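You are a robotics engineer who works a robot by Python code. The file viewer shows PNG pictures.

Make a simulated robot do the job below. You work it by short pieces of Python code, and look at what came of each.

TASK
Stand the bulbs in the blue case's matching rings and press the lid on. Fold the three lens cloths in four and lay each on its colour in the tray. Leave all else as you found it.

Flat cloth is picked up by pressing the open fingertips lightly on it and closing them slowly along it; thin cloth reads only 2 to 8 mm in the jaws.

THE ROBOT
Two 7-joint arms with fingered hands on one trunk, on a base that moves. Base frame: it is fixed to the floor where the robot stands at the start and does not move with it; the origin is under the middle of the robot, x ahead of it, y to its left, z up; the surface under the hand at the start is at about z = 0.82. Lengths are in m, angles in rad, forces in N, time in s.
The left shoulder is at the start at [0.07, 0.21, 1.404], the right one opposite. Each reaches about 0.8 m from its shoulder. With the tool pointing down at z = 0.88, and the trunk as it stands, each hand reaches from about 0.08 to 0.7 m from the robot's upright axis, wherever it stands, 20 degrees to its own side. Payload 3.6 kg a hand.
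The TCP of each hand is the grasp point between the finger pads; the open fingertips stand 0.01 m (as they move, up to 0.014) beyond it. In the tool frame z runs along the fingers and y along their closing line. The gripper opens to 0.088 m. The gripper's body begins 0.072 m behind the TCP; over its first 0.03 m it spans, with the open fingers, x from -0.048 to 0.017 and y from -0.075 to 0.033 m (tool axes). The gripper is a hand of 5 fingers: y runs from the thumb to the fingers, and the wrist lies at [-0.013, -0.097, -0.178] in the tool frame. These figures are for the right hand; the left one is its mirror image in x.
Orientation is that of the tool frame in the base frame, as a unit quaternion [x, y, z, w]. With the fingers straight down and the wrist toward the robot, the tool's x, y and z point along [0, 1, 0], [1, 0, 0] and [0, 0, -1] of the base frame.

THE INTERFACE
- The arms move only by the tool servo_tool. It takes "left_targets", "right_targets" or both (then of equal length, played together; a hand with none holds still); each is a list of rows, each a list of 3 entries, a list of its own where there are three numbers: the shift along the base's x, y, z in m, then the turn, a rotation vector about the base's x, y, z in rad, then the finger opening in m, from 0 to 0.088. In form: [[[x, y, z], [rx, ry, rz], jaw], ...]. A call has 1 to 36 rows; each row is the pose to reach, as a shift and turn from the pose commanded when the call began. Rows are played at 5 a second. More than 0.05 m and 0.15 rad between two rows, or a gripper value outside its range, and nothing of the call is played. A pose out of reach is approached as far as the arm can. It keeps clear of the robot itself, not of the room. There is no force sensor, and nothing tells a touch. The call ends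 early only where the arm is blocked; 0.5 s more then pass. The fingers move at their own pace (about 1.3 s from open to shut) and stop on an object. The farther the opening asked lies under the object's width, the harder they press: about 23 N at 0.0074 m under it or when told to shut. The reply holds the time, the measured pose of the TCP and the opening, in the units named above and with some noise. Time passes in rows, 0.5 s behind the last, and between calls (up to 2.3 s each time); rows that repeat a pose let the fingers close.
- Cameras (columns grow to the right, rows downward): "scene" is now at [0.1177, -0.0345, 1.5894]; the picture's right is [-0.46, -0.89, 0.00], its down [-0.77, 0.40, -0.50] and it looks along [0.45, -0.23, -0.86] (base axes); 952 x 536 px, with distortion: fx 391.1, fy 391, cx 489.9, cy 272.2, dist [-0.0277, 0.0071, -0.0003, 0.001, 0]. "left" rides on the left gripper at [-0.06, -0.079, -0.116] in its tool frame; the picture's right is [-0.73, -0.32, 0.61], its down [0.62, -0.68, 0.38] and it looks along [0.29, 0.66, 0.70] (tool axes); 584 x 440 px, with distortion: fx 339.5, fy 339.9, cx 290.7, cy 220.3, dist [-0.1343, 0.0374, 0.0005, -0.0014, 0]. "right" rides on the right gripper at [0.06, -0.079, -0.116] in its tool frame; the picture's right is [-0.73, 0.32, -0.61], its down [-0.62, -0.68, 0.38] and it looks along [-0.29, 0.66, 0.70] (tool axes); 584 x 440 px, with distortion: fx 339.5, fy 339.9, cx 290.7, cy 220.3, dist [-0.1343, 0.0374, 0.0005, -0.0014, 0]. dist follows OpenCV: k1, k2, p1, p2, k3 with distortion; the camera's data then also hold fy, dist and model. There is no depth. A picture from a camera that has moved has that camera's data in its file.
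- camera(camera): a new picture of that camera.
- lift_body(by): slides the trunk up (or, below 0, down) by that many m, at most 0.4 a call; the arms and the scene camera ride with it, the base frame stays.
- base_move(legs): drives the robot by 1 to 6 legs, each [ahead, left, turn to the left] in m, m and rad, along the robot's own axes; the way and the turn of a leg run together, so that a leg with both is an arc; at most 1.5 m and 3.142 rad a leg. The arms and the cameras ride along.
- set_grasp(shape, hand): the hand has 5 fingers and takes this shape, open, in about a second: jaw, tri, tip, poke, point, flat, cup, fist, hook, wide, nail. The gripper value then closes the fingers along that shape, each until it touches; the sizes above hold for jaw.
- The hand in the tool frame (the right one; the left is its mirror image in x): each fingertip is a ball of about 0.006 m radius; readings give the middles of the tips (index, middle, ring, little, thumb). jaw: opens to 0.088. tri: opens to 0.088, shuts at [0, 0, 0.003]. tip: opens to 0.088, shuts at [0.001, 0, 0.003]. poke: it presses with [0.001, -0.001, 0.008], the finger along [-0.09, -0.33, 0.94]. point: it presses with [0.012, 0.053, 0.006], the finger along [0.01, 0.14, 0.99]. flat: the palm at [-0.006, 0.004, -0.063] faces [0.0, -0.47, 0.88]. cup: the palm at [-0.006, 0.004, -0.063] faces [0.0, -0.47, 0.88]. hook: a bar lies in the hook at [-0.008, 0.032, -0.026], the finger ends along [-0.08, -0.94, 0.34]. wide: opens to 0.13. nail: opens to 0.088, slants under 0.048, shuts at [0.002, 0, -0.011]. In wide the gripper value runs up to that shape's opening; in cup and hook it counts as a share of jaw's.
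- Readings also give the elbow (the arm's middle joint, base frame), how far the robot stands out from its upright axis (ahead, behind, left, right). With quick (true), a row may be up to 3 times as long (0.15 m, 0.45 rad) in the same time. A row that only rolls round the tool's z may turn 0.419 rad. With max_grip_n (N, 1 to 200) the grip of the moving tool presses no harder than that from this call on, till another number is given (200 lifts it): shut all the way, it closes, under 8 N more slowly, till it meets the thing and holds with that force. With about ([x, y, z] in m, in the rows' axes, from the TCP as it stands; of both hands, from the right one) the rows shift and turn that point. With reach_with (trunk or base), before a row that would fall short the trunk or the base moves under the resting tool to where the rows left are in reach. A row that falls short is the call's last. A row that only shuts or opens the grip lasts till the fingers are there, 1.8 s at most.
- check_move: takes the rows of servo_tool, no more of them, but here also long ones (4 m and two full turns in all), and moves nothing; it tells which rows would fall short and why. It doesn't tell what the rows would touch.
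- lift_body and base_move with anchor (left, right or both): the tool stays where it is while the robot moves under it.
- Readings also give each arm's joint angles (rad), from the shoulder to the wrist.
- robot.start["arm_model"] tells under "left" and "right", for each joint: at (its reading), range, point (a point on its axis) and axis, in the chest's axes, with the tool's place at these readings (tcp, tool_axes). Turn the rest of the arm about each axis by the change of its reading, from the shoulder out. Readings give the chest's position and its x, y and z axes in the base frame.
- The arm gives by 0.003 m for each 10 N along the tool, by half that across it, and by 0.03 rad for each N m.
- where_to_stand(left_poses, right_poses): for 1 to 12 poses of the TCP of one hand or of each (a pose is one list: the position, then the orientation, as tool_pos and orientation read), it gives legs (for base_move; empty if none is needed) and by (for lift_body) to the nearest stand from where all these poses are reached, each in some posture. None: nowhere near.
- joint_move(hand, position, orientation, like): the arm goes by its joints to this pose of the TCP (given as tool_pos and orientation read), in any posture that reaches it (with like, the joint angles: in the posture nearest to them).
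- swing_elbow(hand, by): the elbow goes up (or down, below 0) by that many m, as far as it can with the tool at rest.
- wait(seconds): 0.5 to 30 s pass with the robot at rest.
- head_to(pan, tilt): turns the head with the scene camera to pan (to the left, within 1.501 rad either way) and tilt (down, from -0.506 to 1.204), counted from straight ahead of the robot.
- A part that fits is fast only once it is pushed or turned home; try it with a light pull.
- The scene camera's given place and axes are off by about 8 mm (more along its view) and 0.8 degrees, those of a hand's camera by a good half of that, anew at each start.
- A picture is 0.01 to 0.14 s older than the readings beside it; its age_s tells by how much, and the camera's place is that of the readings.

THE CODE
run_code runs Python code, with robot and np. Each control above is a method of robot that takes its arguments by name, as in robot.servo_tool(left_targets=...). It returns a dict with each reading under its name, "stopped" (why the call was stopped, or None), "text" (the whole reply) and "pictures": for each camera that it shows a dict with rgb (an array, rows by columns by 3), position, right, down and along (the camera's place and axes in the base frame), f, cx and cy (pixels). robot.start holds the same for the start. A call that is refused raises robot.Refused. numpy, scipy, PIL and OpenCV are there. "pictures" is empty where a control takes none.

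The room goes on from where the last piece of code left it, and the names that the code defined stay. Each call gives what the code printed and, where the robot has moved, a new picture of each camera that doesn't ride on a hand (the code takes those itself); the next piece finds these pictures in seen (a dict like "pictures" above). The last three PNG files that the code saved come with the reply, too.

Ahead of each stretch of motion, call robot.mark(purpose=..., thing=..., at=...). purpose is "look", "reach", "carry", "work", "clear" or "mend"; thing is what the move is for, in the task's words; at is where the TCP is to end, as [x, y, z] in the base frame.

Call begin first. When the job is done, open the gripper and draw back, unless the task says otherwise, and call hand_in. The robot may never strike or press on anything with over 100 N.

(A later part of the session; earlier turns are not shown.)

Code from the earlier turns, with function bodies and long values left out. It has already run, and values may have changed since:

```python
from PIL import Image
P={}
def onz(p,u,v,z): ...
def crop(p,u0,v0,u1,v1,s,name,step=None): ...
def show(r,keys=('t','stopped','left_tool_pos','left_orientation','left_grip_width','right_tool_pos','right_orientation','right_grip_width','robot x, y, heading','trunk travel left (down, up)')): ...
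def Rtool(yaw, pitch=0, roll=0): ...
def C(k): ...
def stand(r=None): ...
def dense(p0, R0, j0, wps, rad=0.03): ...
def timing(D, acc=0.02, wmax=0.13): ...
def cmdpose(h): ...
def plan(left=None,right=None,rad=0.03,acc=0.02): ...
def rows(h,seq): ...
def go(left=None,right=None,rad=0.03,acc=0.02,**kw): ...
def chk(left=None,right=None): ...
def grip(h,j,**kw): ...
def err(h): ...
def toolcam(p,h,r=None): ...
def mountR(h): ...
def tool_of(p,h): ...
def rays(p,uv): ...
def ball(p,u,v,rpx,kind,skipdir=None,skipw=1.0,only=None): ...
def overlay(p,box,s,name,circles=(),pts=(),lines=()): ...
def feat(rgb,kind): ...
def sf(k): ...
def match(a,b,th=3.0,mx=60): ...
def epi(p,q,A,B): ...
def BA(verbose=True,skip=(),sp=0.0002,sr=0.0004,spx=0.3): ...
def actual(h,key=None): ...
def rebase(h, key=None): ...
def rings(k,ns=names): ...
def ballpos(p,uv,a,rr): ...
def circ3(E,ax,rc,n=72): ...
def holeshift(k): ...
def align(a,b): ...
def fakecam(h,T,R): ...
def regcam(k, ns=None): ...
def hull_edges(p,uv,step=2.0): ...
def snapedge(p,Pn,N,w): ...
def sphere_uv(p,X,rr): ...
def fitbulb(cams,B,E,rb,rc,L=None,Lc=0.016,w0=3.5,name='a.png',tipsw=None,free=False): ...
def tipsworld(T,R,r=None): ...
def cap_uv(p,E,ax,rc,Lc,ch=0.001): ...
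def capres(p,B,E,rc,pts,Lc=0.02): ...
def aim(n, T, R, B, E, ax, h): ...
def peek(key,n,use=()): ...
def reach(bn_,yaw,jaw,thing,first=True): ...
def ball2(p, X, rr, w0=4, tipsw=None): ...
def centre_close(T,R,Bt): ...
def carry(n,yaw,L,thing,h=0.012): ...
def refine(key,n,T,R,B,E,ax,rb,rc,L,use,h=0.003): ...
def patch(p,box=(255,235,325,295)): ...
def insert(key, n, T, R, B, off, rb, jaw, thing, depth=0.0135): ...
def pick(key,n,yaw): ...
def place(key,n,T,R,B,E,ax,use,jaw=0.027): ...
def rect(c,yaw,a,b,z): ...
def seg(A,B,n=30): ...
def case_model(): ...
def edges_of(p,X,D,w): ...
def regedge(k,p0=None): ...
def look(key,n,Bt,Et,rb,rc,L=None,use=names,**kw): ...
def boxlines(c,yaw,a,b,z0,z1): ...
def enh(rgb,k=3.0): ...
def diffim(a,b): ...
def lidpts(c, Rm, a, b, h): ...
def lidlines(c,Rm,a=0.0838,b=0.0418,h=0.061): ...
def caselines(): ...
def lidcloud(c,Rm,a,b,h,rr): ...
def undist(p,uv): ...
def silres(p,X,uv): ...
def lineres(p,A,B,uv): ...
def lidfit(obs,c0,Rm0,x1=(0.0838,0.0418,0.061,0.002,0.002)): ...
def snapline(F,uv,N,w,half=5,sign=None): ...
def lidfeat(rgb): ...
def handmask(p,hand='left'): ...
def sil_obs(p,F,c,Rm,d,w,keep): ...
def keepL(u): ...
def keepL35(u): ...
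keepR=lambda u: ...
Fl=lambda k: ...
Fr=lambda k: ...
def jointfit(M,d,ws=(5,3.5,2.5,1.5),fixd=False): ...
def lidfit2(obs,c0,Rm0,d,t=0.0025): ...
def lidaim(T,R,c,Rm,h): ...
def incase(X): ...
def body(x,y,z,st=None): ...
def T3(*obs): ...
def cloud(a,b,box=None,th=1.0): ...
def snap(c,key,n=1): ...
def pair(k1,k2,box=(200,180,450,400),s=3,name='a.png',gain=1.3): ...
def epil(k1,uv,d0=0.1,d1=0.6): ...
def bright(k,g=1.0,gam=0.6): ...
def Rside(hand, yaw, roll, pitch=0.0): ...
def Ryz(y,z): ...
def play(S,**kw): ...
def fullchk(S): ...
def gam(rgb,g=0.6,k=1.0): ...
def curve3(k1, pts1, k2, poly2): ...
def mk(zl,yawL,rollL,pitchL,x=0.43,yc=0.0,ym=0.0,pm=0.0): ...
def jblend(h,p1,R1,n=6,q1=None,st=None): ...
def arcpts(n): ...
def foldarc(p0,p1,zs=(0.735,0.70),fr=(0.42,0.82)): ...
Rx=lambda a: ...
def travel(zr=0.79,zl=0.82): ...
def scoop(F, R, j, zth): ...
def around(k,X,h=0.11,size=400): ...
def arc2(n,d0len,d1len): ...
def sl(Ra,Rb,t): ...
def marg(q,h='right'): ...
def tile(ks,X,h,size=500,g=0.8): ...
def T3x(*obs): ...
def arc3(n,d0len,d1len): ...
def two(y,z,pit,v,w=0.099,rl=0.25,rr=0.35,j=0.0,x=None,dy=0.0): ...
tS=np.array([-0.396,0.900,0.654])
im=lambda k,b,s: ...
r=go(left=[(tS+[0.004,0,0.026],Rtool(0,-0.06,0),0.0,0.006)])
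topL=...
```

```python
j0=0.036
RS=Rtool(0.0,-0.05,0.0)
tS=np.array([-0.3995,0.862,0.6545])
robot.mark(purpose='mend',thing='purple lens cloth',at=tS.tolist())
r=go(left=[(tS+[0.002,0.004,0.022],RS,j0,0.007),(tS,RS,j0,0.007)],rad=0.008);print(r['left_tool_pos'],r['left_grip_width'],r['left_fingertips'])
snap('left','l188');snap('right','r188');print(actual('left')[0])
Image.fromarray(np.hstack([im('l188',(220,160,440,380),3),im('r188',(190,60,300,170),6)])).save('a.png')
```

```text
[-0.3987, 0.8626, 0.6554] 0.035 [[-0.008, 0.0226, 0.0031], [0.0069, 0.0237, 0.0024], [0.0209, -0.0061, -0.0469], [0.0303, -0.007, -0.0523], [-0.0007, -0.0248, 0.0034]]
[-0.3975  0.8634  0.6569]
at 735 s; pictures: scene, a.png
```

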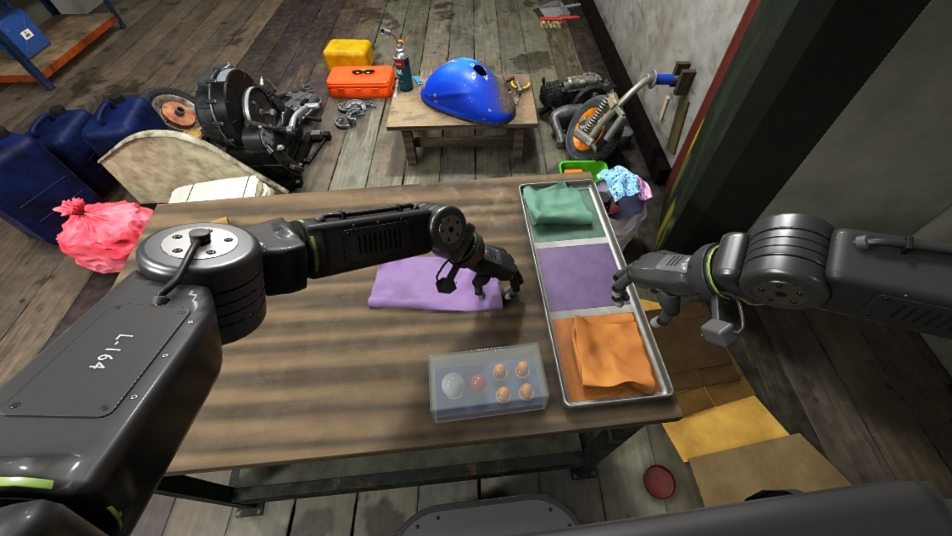

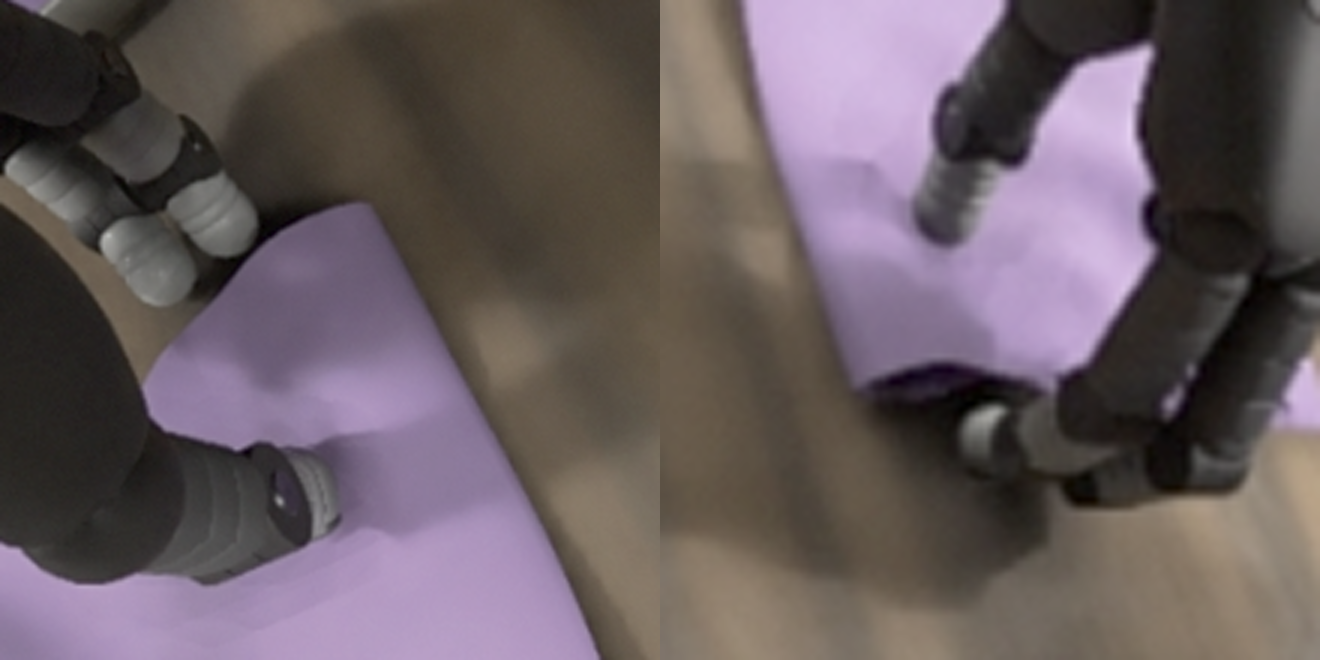

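```python
r=play({'left':[(tS,RS,j) for j in (0.031,0.025,0.019,0.015)]},max_grip_n=14);print(r['left_tool_pos'],r['left_grip_width'],r['left_fingertips'])
snap('left','l189');snap('right','r189')
Image.fromarray(np.hstack([im('l189',(220,160,440,380),3),im('r189',(190,60,300,170),6)])).save('a.png')
```

```text
[-0.3984, 0.8612, 0.6545] 0.0113 [[-0.0066, 0.0087, 0.0024], [0.0077, 0.0088, 0.0011], [0.0207, -0.0052, -0.0539], [0.0306, -0.0067, -0.0589], [-0.0009, -0.004, -0.0005]]
at 737 s; pictures: scene, a.png
```

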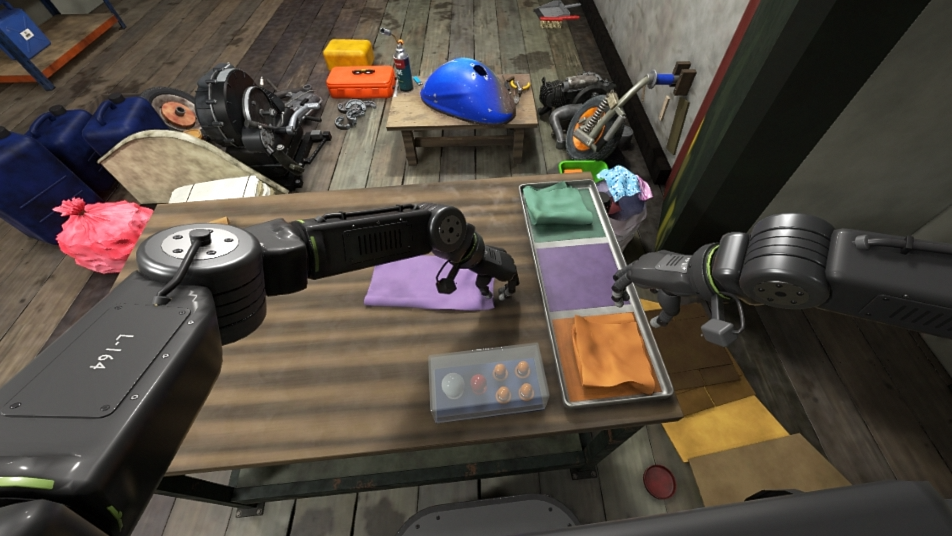

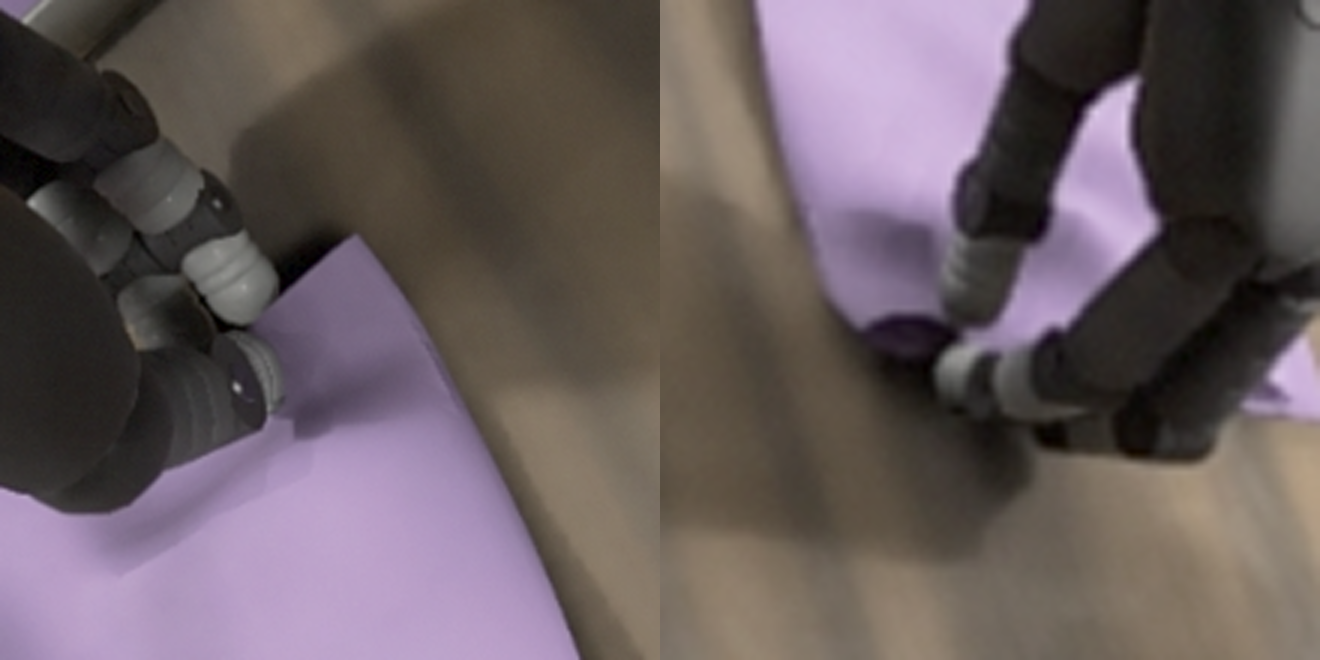

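```python
j0=0.044
RS=Rtool(0.0,0.08,0.0)
tS=np.array([-0.414,0.862,0.655])
r=go(left=[(cmdpose('left')[0]+[0,0,0.016],None,0.016,0.007),(tS+[0,0,0.02],RS,j0,0.005)],rad=0.006);print(r['left_tool_pos'],r['left_grip_width'],r['left_fingertips'])
snap('left','l190');snap('right','r190');snap('scene','s190')
crop(gam(P['r190']['rgb'],0.55,1.1),205,80,315,150,10,'a.png')
crop(gam(P['l190']['rgb'],0.6,1.0),240,180,460,380,4,'b.png')
```

```text
[-0.4117, 0.8631, 0.675] 0.0437 [[-0.0072, 0.0279, 0.0034], [0.0069, 0.0279, 0.0025], [0.021, -0.0066, -0.046], [0.03, -0.007, -0.0517], [-0.0001, -0.0283, 0.0018]]
at 740 s; pictures: scene, a.png, b.png
```

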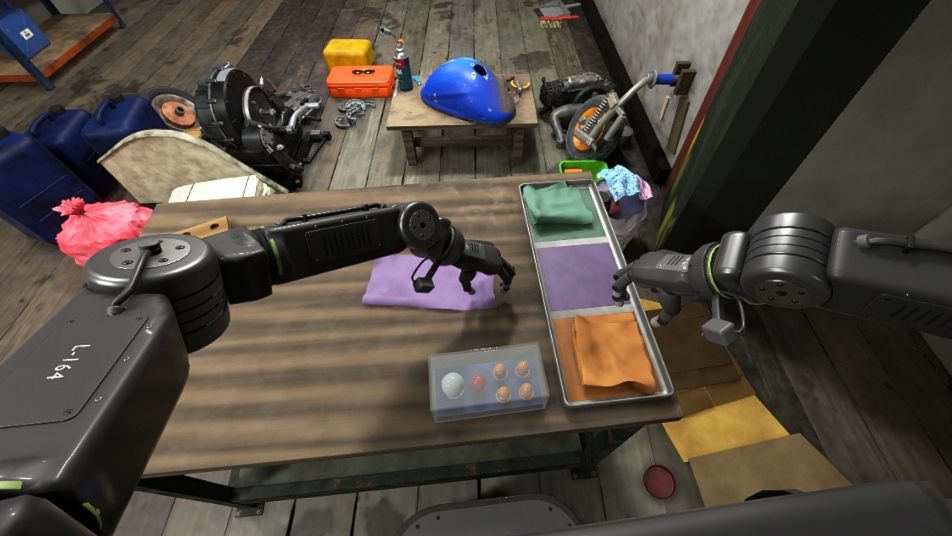

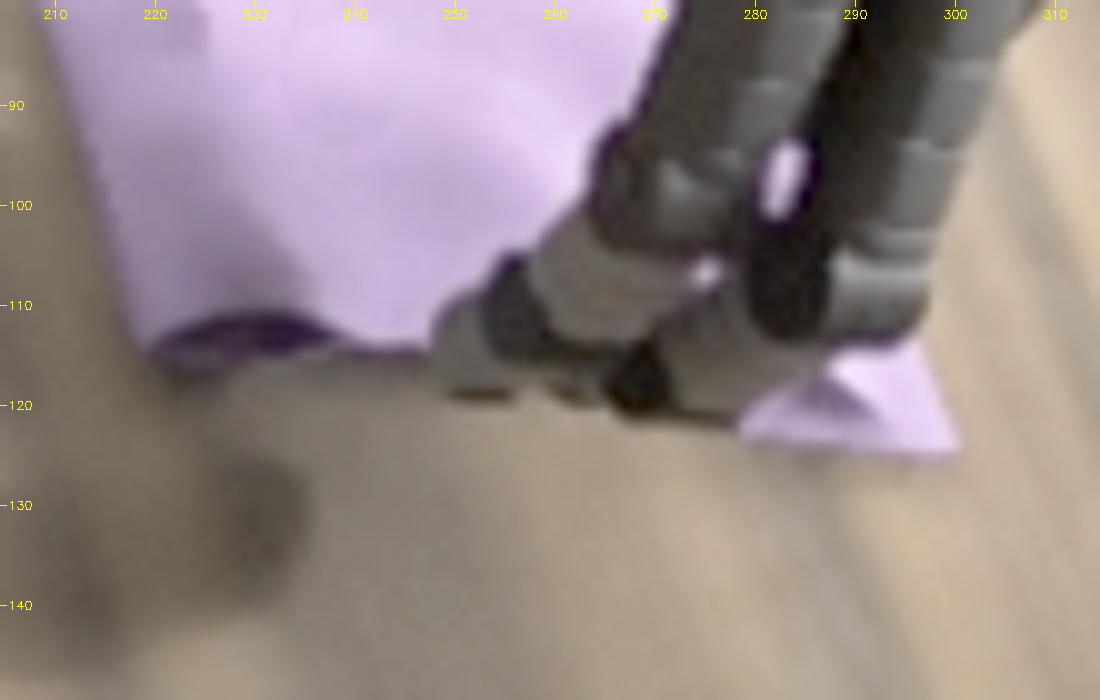

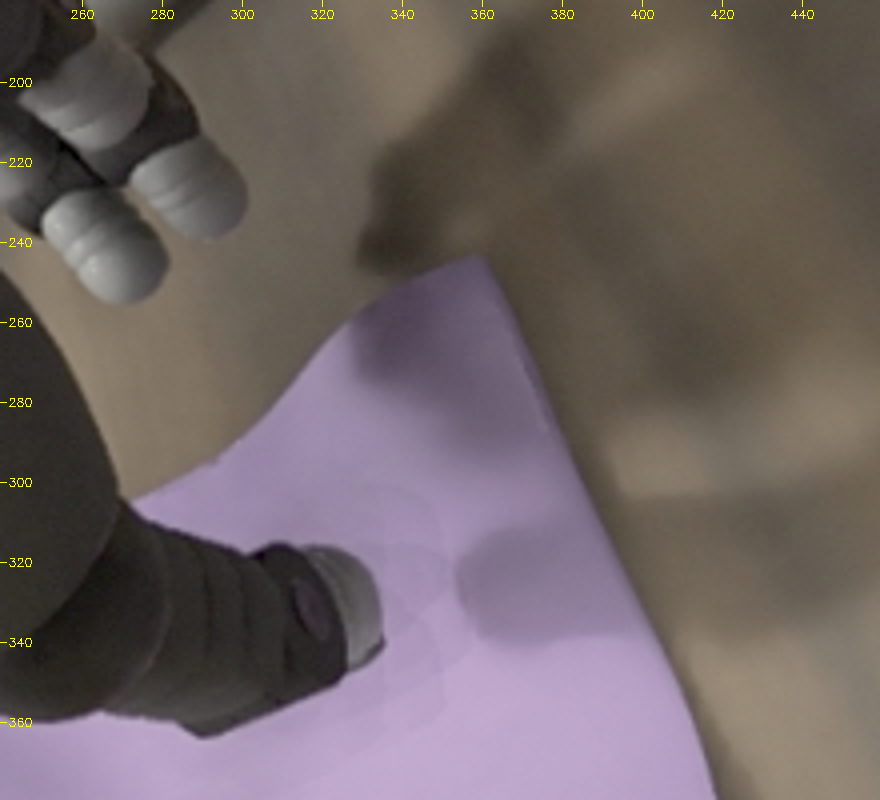

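```python
for uv in ((360,243),(325,262),(295,294),(274,304)): print(uv,onz(C('l190'),*uv,0.649))
print(onz(C('r190'),300.5,124.5,0.647),onz(C('r190'),219,115,0.648))
ex=onz(C('l190'),274,304,0.649)[0]
tS=np.array([ex+0.010-(j0/2+0.006),0.894,0.6555]);print(tS)
robot.mark(purpose='reach',thing='purple lens cloth',at=tS.tolist())
r=go(left=[(tS+[0,-0.003,0.016],RS,j0,0.012),(tS,RS,j0,0.006)],rad=0.008);print(r['left_tool_pos'],r['left_grip_width'],r['left_fingertips'])
snap('left','l191');snap('right','r191');print(actual('left')[0])
Image.fromarray(np.hstack([im('l191',(220,160,440,380),3),im('r191',(200,50,310,160),6)])).save('a.png')
```

```text
(360, 243) [-0.3993  0.834   0.649 ]
(325, 262) [-0.395  0.856  0.649]
(295, 294) [-0.4     0.8801  0.649 ]
(274, 304) [-0.3966  0.8952  0.649 ]
[-0.3872  0.9516  0.647 ] [-0.3987  0.8327  0.648 ]
[-0.4146  0.894   0.6555]
[-0.4124, 0.8949, 0.6571] 0.0442 [[-0.008, 0.0279, 0.003], [0.0069, 0.0279, 0.0025], [0.021, -0.0066, -0.046], [0.03, -0.007, -0.0517], [0.0, -0.029, 0.0022]]
[-0.4127  0.8958  0.6585]
at 742 s; pictures: scene, a.png
```

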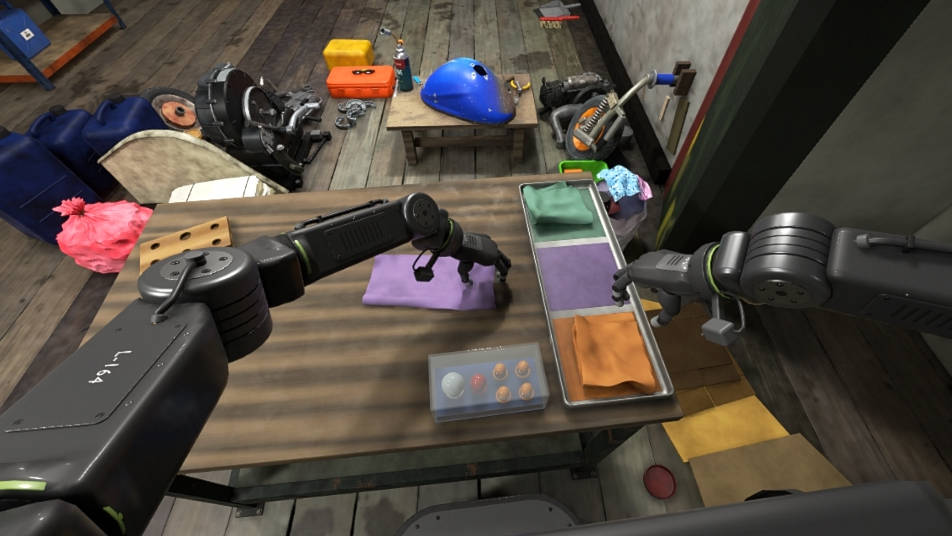

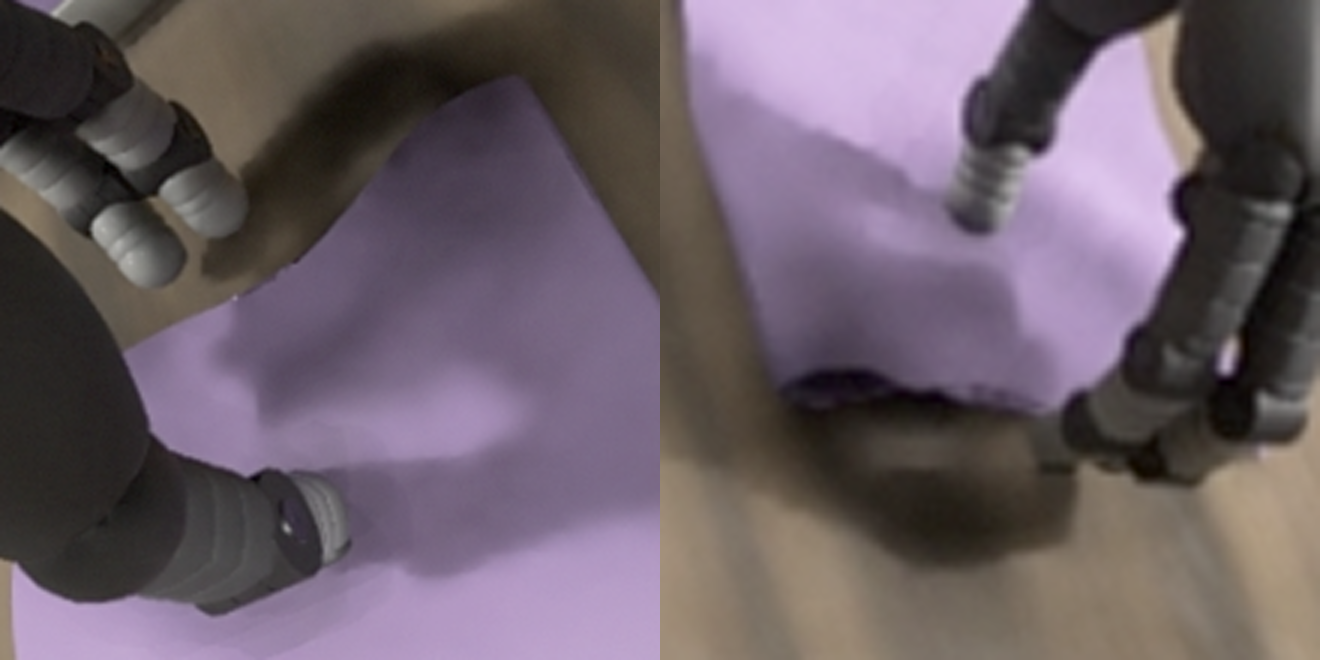

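```python
RS=Rtool(0.0,0.02,0.0);tS[2]=0.654
r=play({'left':[(tS,RS,j0)]+[(tS,RS,j) for j in (0.038,0.031,0.025,0.02)]},max_grip_n=14);print(r['left_tool_pos'],r['left_grip_width'],r['left_fingertips'])
snap('left','l192');snap('right','r192')
Image.fromarray(np.hstack([im('l192',(220,160,440,380),3),im('r192',(200,50,310,160),6)])).save('a.png')
```

```text
[-0.4122, 0.8955, 0.6543] 0.0123 [[-0.0066, 0.0092, 0.0018], [0.0073, 0.0105, 0.0022], [0.0207, -0.0061, -0.0533], [0.0314, -0.0049, -0.0582], [-0.0004, -0.0053, 0.001]]
at 744 s; pictures: scene, a.png
```

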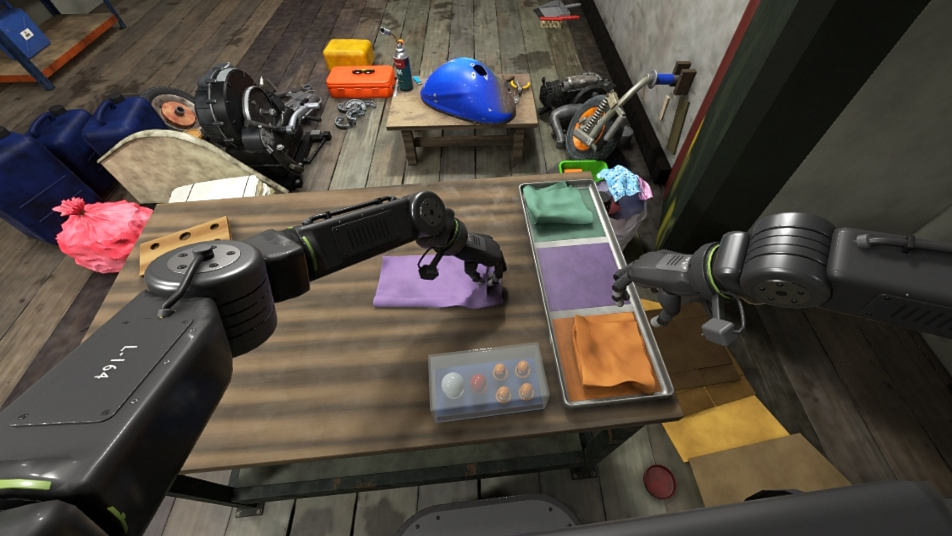

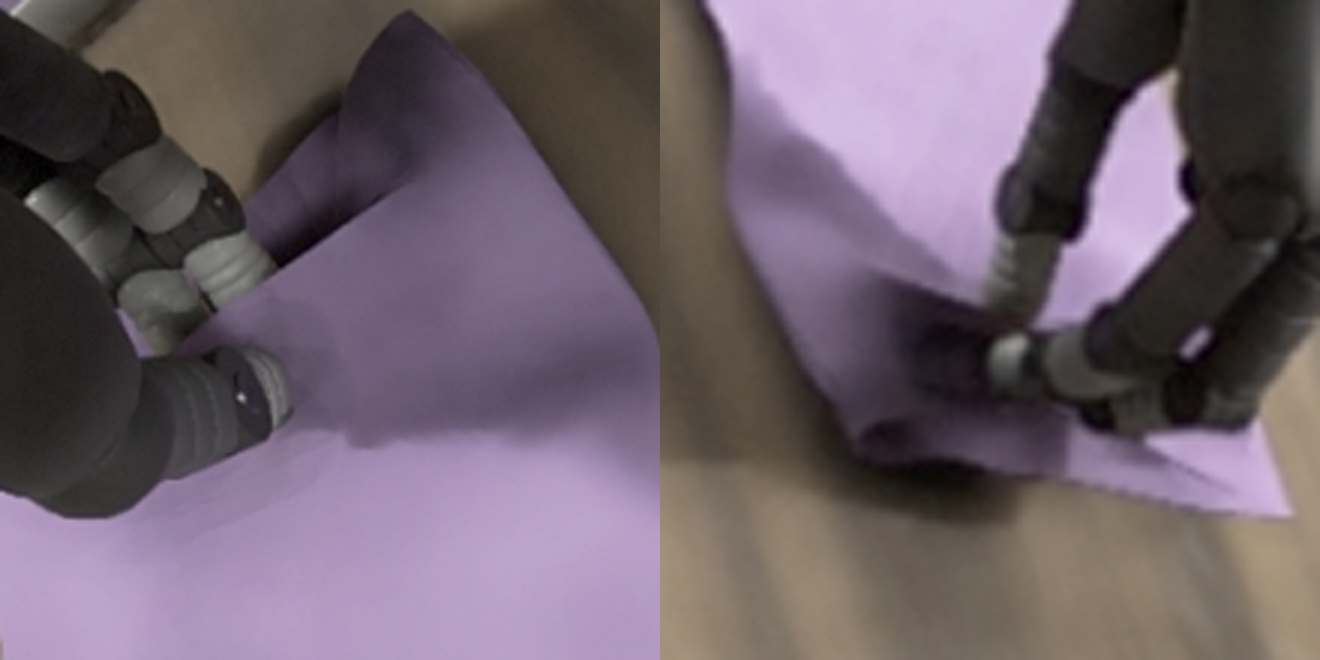

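```python
j0=0.04
RS=Rtool(0.0,0.05,0.0)
tS=np.array([-0.425,0.849,0.655])
robot.mark(purpose='mend',thing='purple lens cloth',at=tS.tolist())
p=cmdpose('left')[0]
r=go(left=[(p+[0.004,0,0.012],None,0.03,0.005),(p+[0.002,-0.005,0.03],None,j0,0.008),(tS+[0,0,0.028],RS,j0,0.015)],rad=0.008);print(r['left_tool_pos'],r['left_grip_width'])
snap('left','l193');snap('right','r193');snap('scene','s193')
crop(gam(P['r193']['rgb'],0.55,1.1),205,80,325,170,9,'a.png')
crop(gam(P['l193']['rgb'],0.6,1.0),220,160,480,440,4,'b.png')
```

```text
[-0.4234, 0.8495, 0.6822] 0.0379
at 746 s; pictures: scene, a.png, b.png
```

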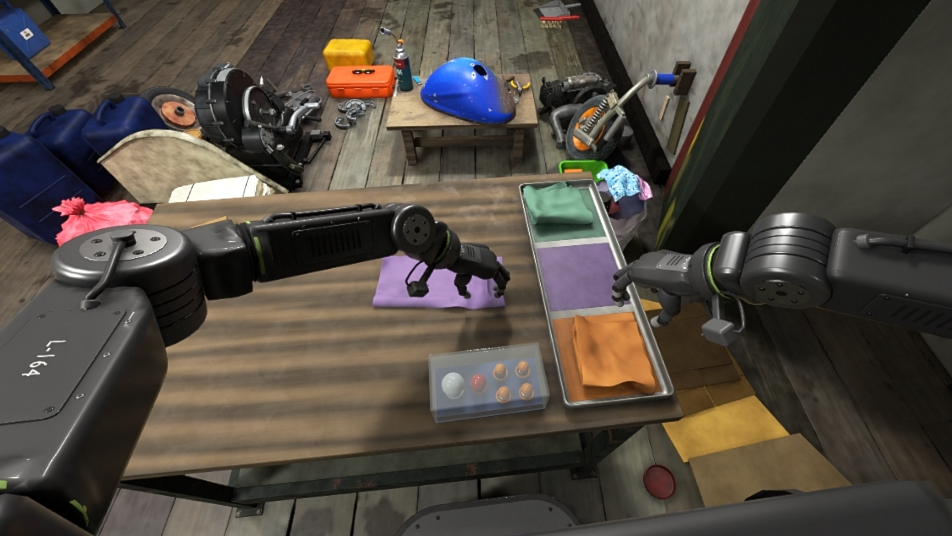

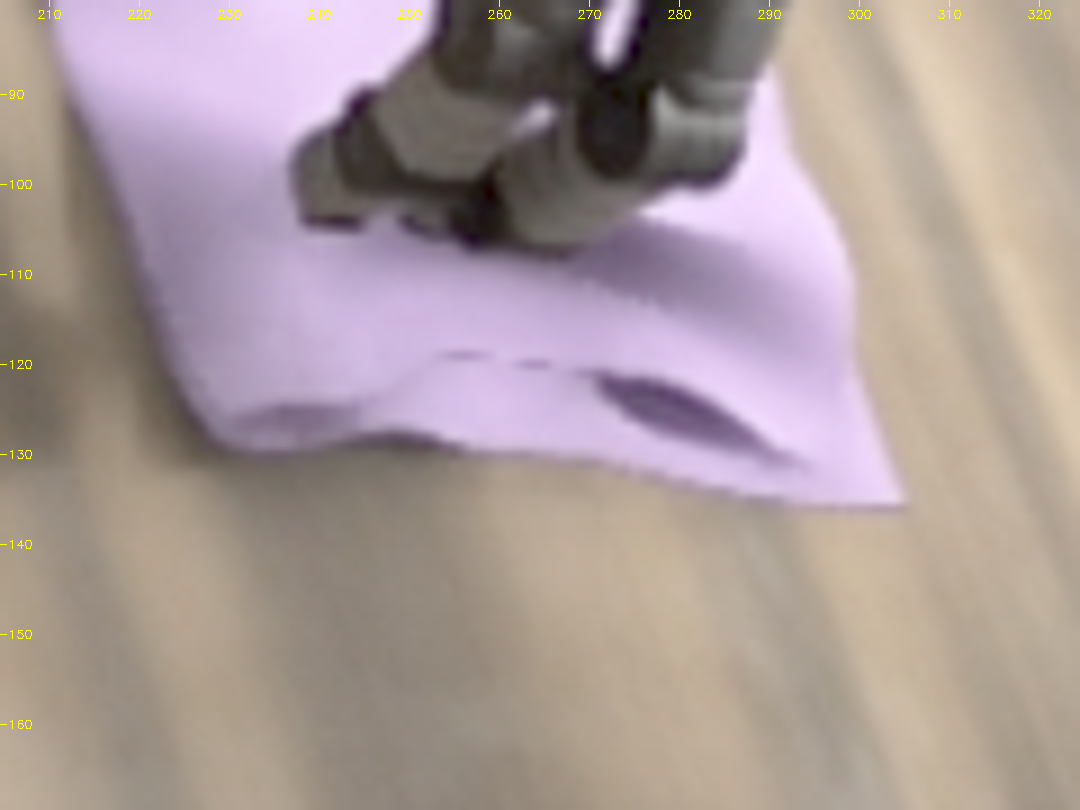

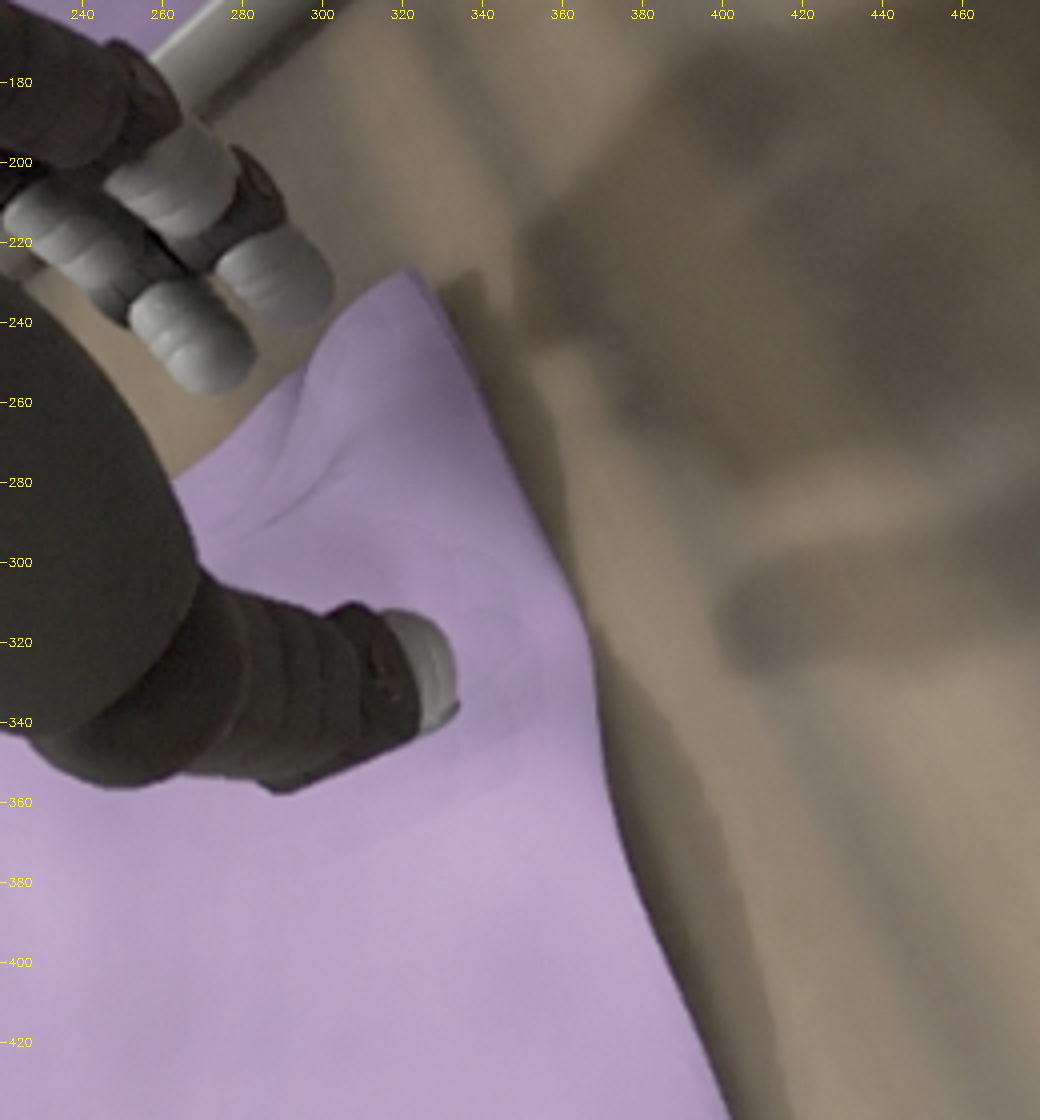

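```python
print(T3(('l193',322,226),('r193',229,128)))
for uv in ((322,226),(345,272),(364,312),(371,358),(395,420)): print(uv,onz(C('l193'),*uv,0.652),onz(C('l193'),*uv,0.658))
curve3('l193',[(345,272),(364,312),(371,358)],'r193',[(229,128),(224,120),(220,106),(213,91),(209,78),(205,60)]);
```

```text
(array([-0.3809,  0.8372,  0.6513]), np.float64(1.2))
(322, 226) [-0.381   0.8377  0.652 ] [-0.3864  0.8358  0.658 ]
(345, 272) [-0.4167  0.8382  0.652 ] [-0.4206  0.8363  0.658 ]
(364, 312) [-0.4416  0.839   0.652 ] [-0.4445  0.8371  0.658 ]
(371, 358) [-0.4624  0.846   0.652 ] [-0.4644  0.8438  0.658 ]
(395, 420) [-0.4897  0.8482  0.652 ] [-0.4907  0.8459  0.658 ]
(345, 272) [-0.4126  0.8403  0.6456] [220. 106.] 0.1
(364, 312) [-0.4362  0.8426  0.6407] [213.  90.] 0.1
(371, 358) [-0.4526  0.8565  0.6237] [212.  88.] 0.0
at 746 s; pictures: none, as the robot has not moved
```

```python
tS=np.array([-0.426,0.8515,0.655])
robot.mark(purpose='reach',thing='purple lens cloth',at=tS.tolist())
r=go(left=[(tS,RS,j0,0.008)]);print(r['left_tool_pos'],r['left_grip_width'])
js=(0.035,0.029,0.023,0.017,0.011,0.005,0.0)
r=play({'left':[(tS+[0,0,0.0002*i],Rtool(0,0.05+0.006*i,0),j) for i,j in enumerate(js)]+[(tS+[0,0,0.0012],Rtool(0,0.086,0),0.0)]},max_grip_n=14);print(r['left_tool_pos'],r['left_grip_width'],r['left_fingertips'])
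snap('left','l194');snap('right','r194')
Image.fromarray(np.hstack([im('l194',(220,160,440,380),3),im('r194',(190,50,310,170),5.5)])).save('a.png')
```

```text
[-0.4245, 0.852, 0.6558] 0.0386
[-0.4248, 0.8521, 0.6562] 0.0082 [[-0.0067, 0.0097, 0.0023], [0.008, 0.0084, 0.0021], [0.0214, -0.0031, -0.0549], [0.031, -0.0037, -0.0595], [-0.002, -0.0017, -0.0001]]
at 750 s; pictures: scene, a.png
```

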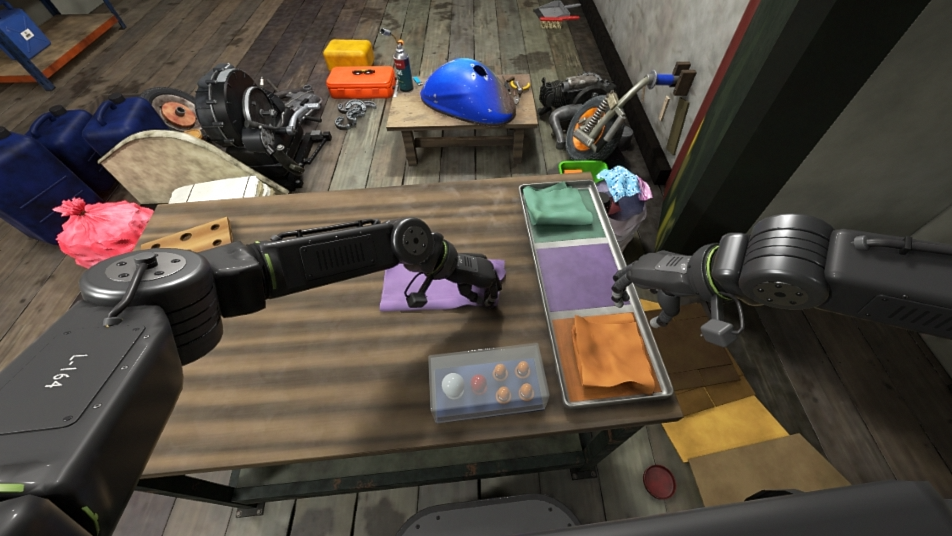

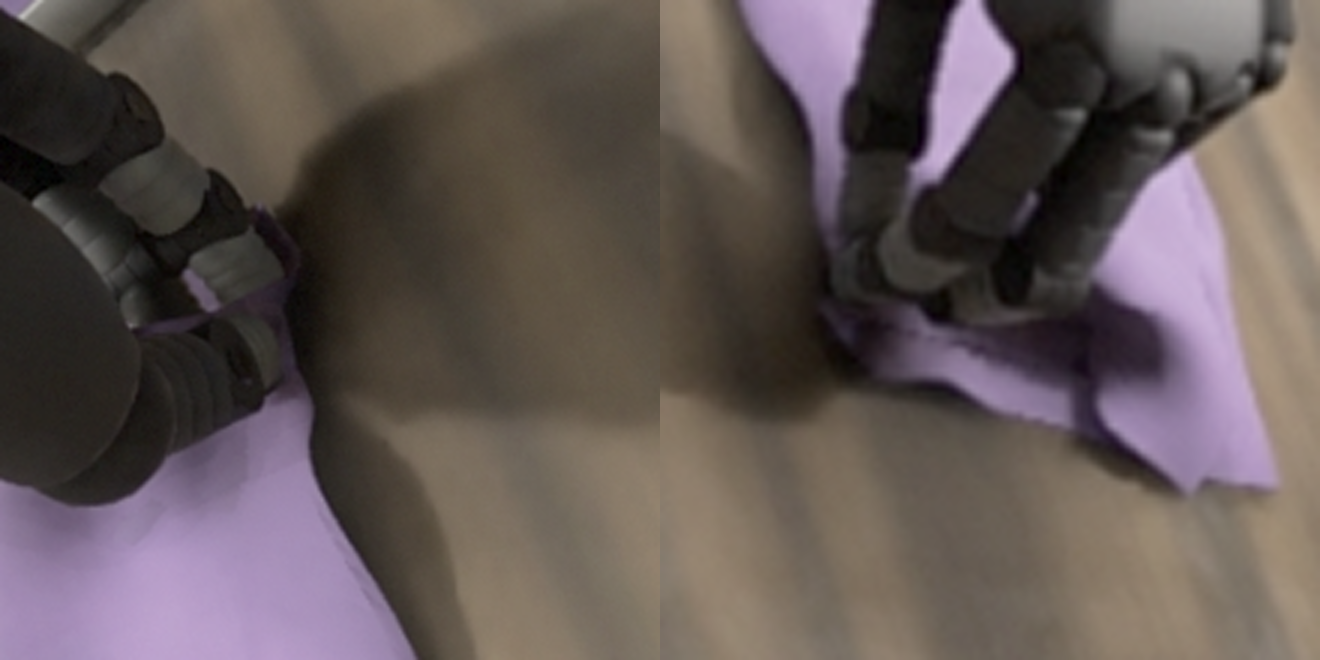

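```python
tU=np.array([-0.43,0.865,0.745])
robot.mark(purpose='carry',thing='purple lens cloth',at=tU.tolist())
r=go(left=[(tS+[0,0,0.03],None,0.0,0.006),(tU,Rtool(0.15,0.3,0.0),0.0,0.015)]);print(r['left_tool_pos'],r['left_grip_width'])
snap('left','l195');snap('right','r195');snap('scene','s195')
Image.fromarray(np.hstack([gam(P['l195']['rgb'],0.8,1.0),gam(P['r195']['rgb'],0.8,1.0)])).save('a.png')
crop(gam(P['s195']['rgb'],0.6,1.0),360,200,540,330,6,'b.png')
```

```text
[-0.4291, 0.865, 0.7431] 0.008
at 753 s; pictures: scene, a.png, b.png
```

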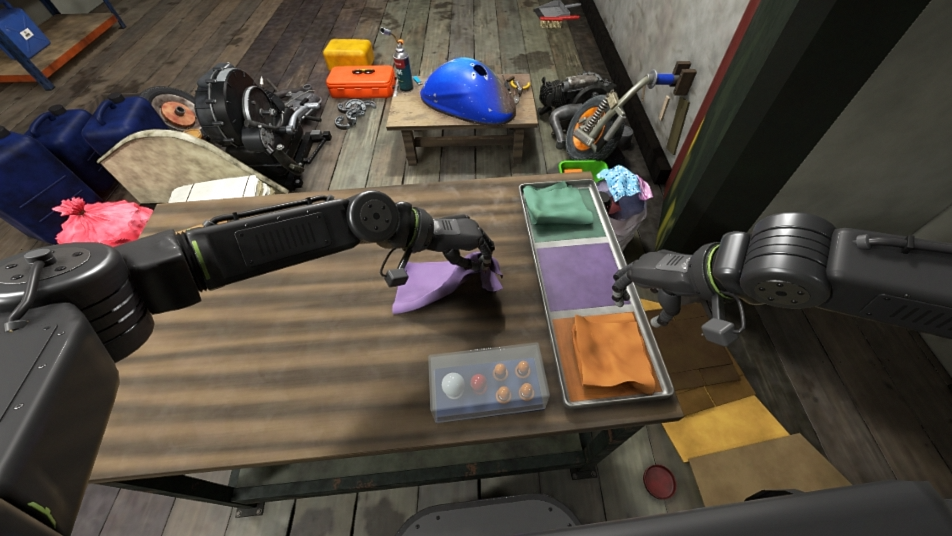

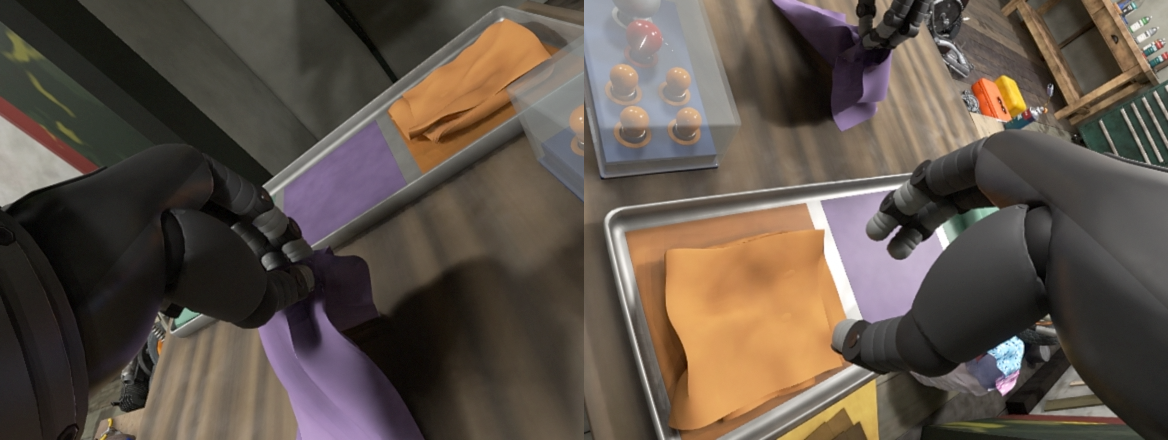

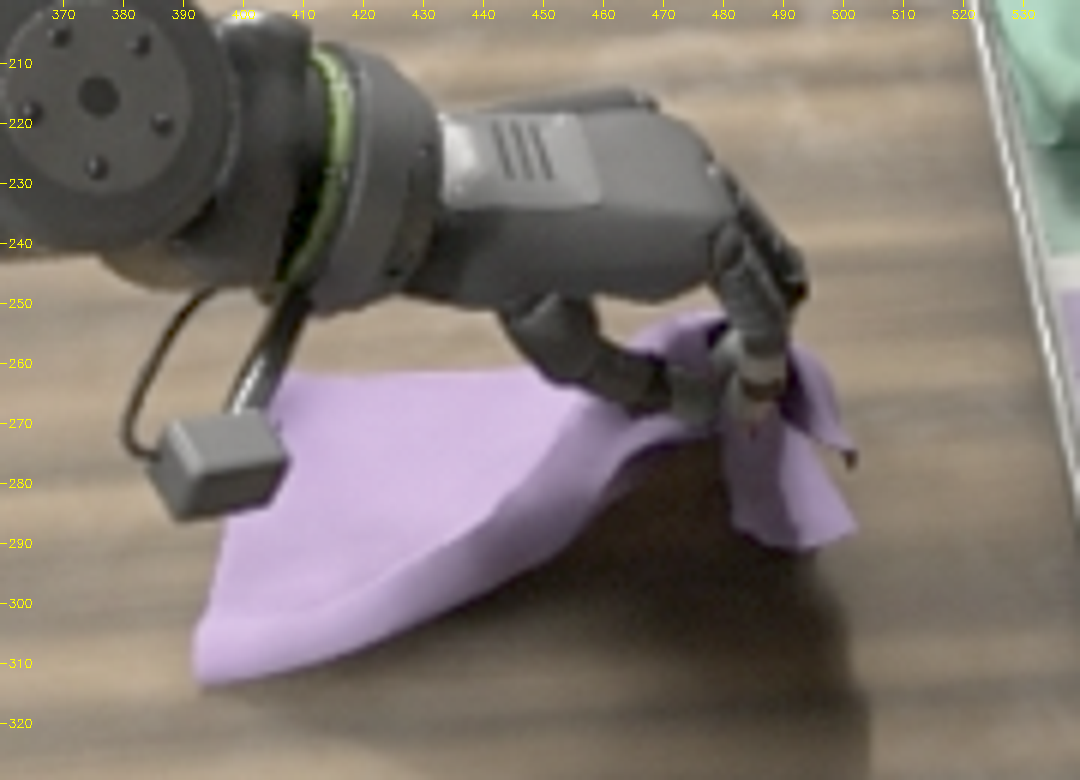

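```python
crop(gam(P['r195']['rgb'],0.5,1.1),180,0,340,140,7,'a.png')
crop(gam(P['l195']['rgb'],0.5,1.1),240,220,440,440,5,'b.png')
```

```text
at 753 s; pictures: a.png, b.png
```

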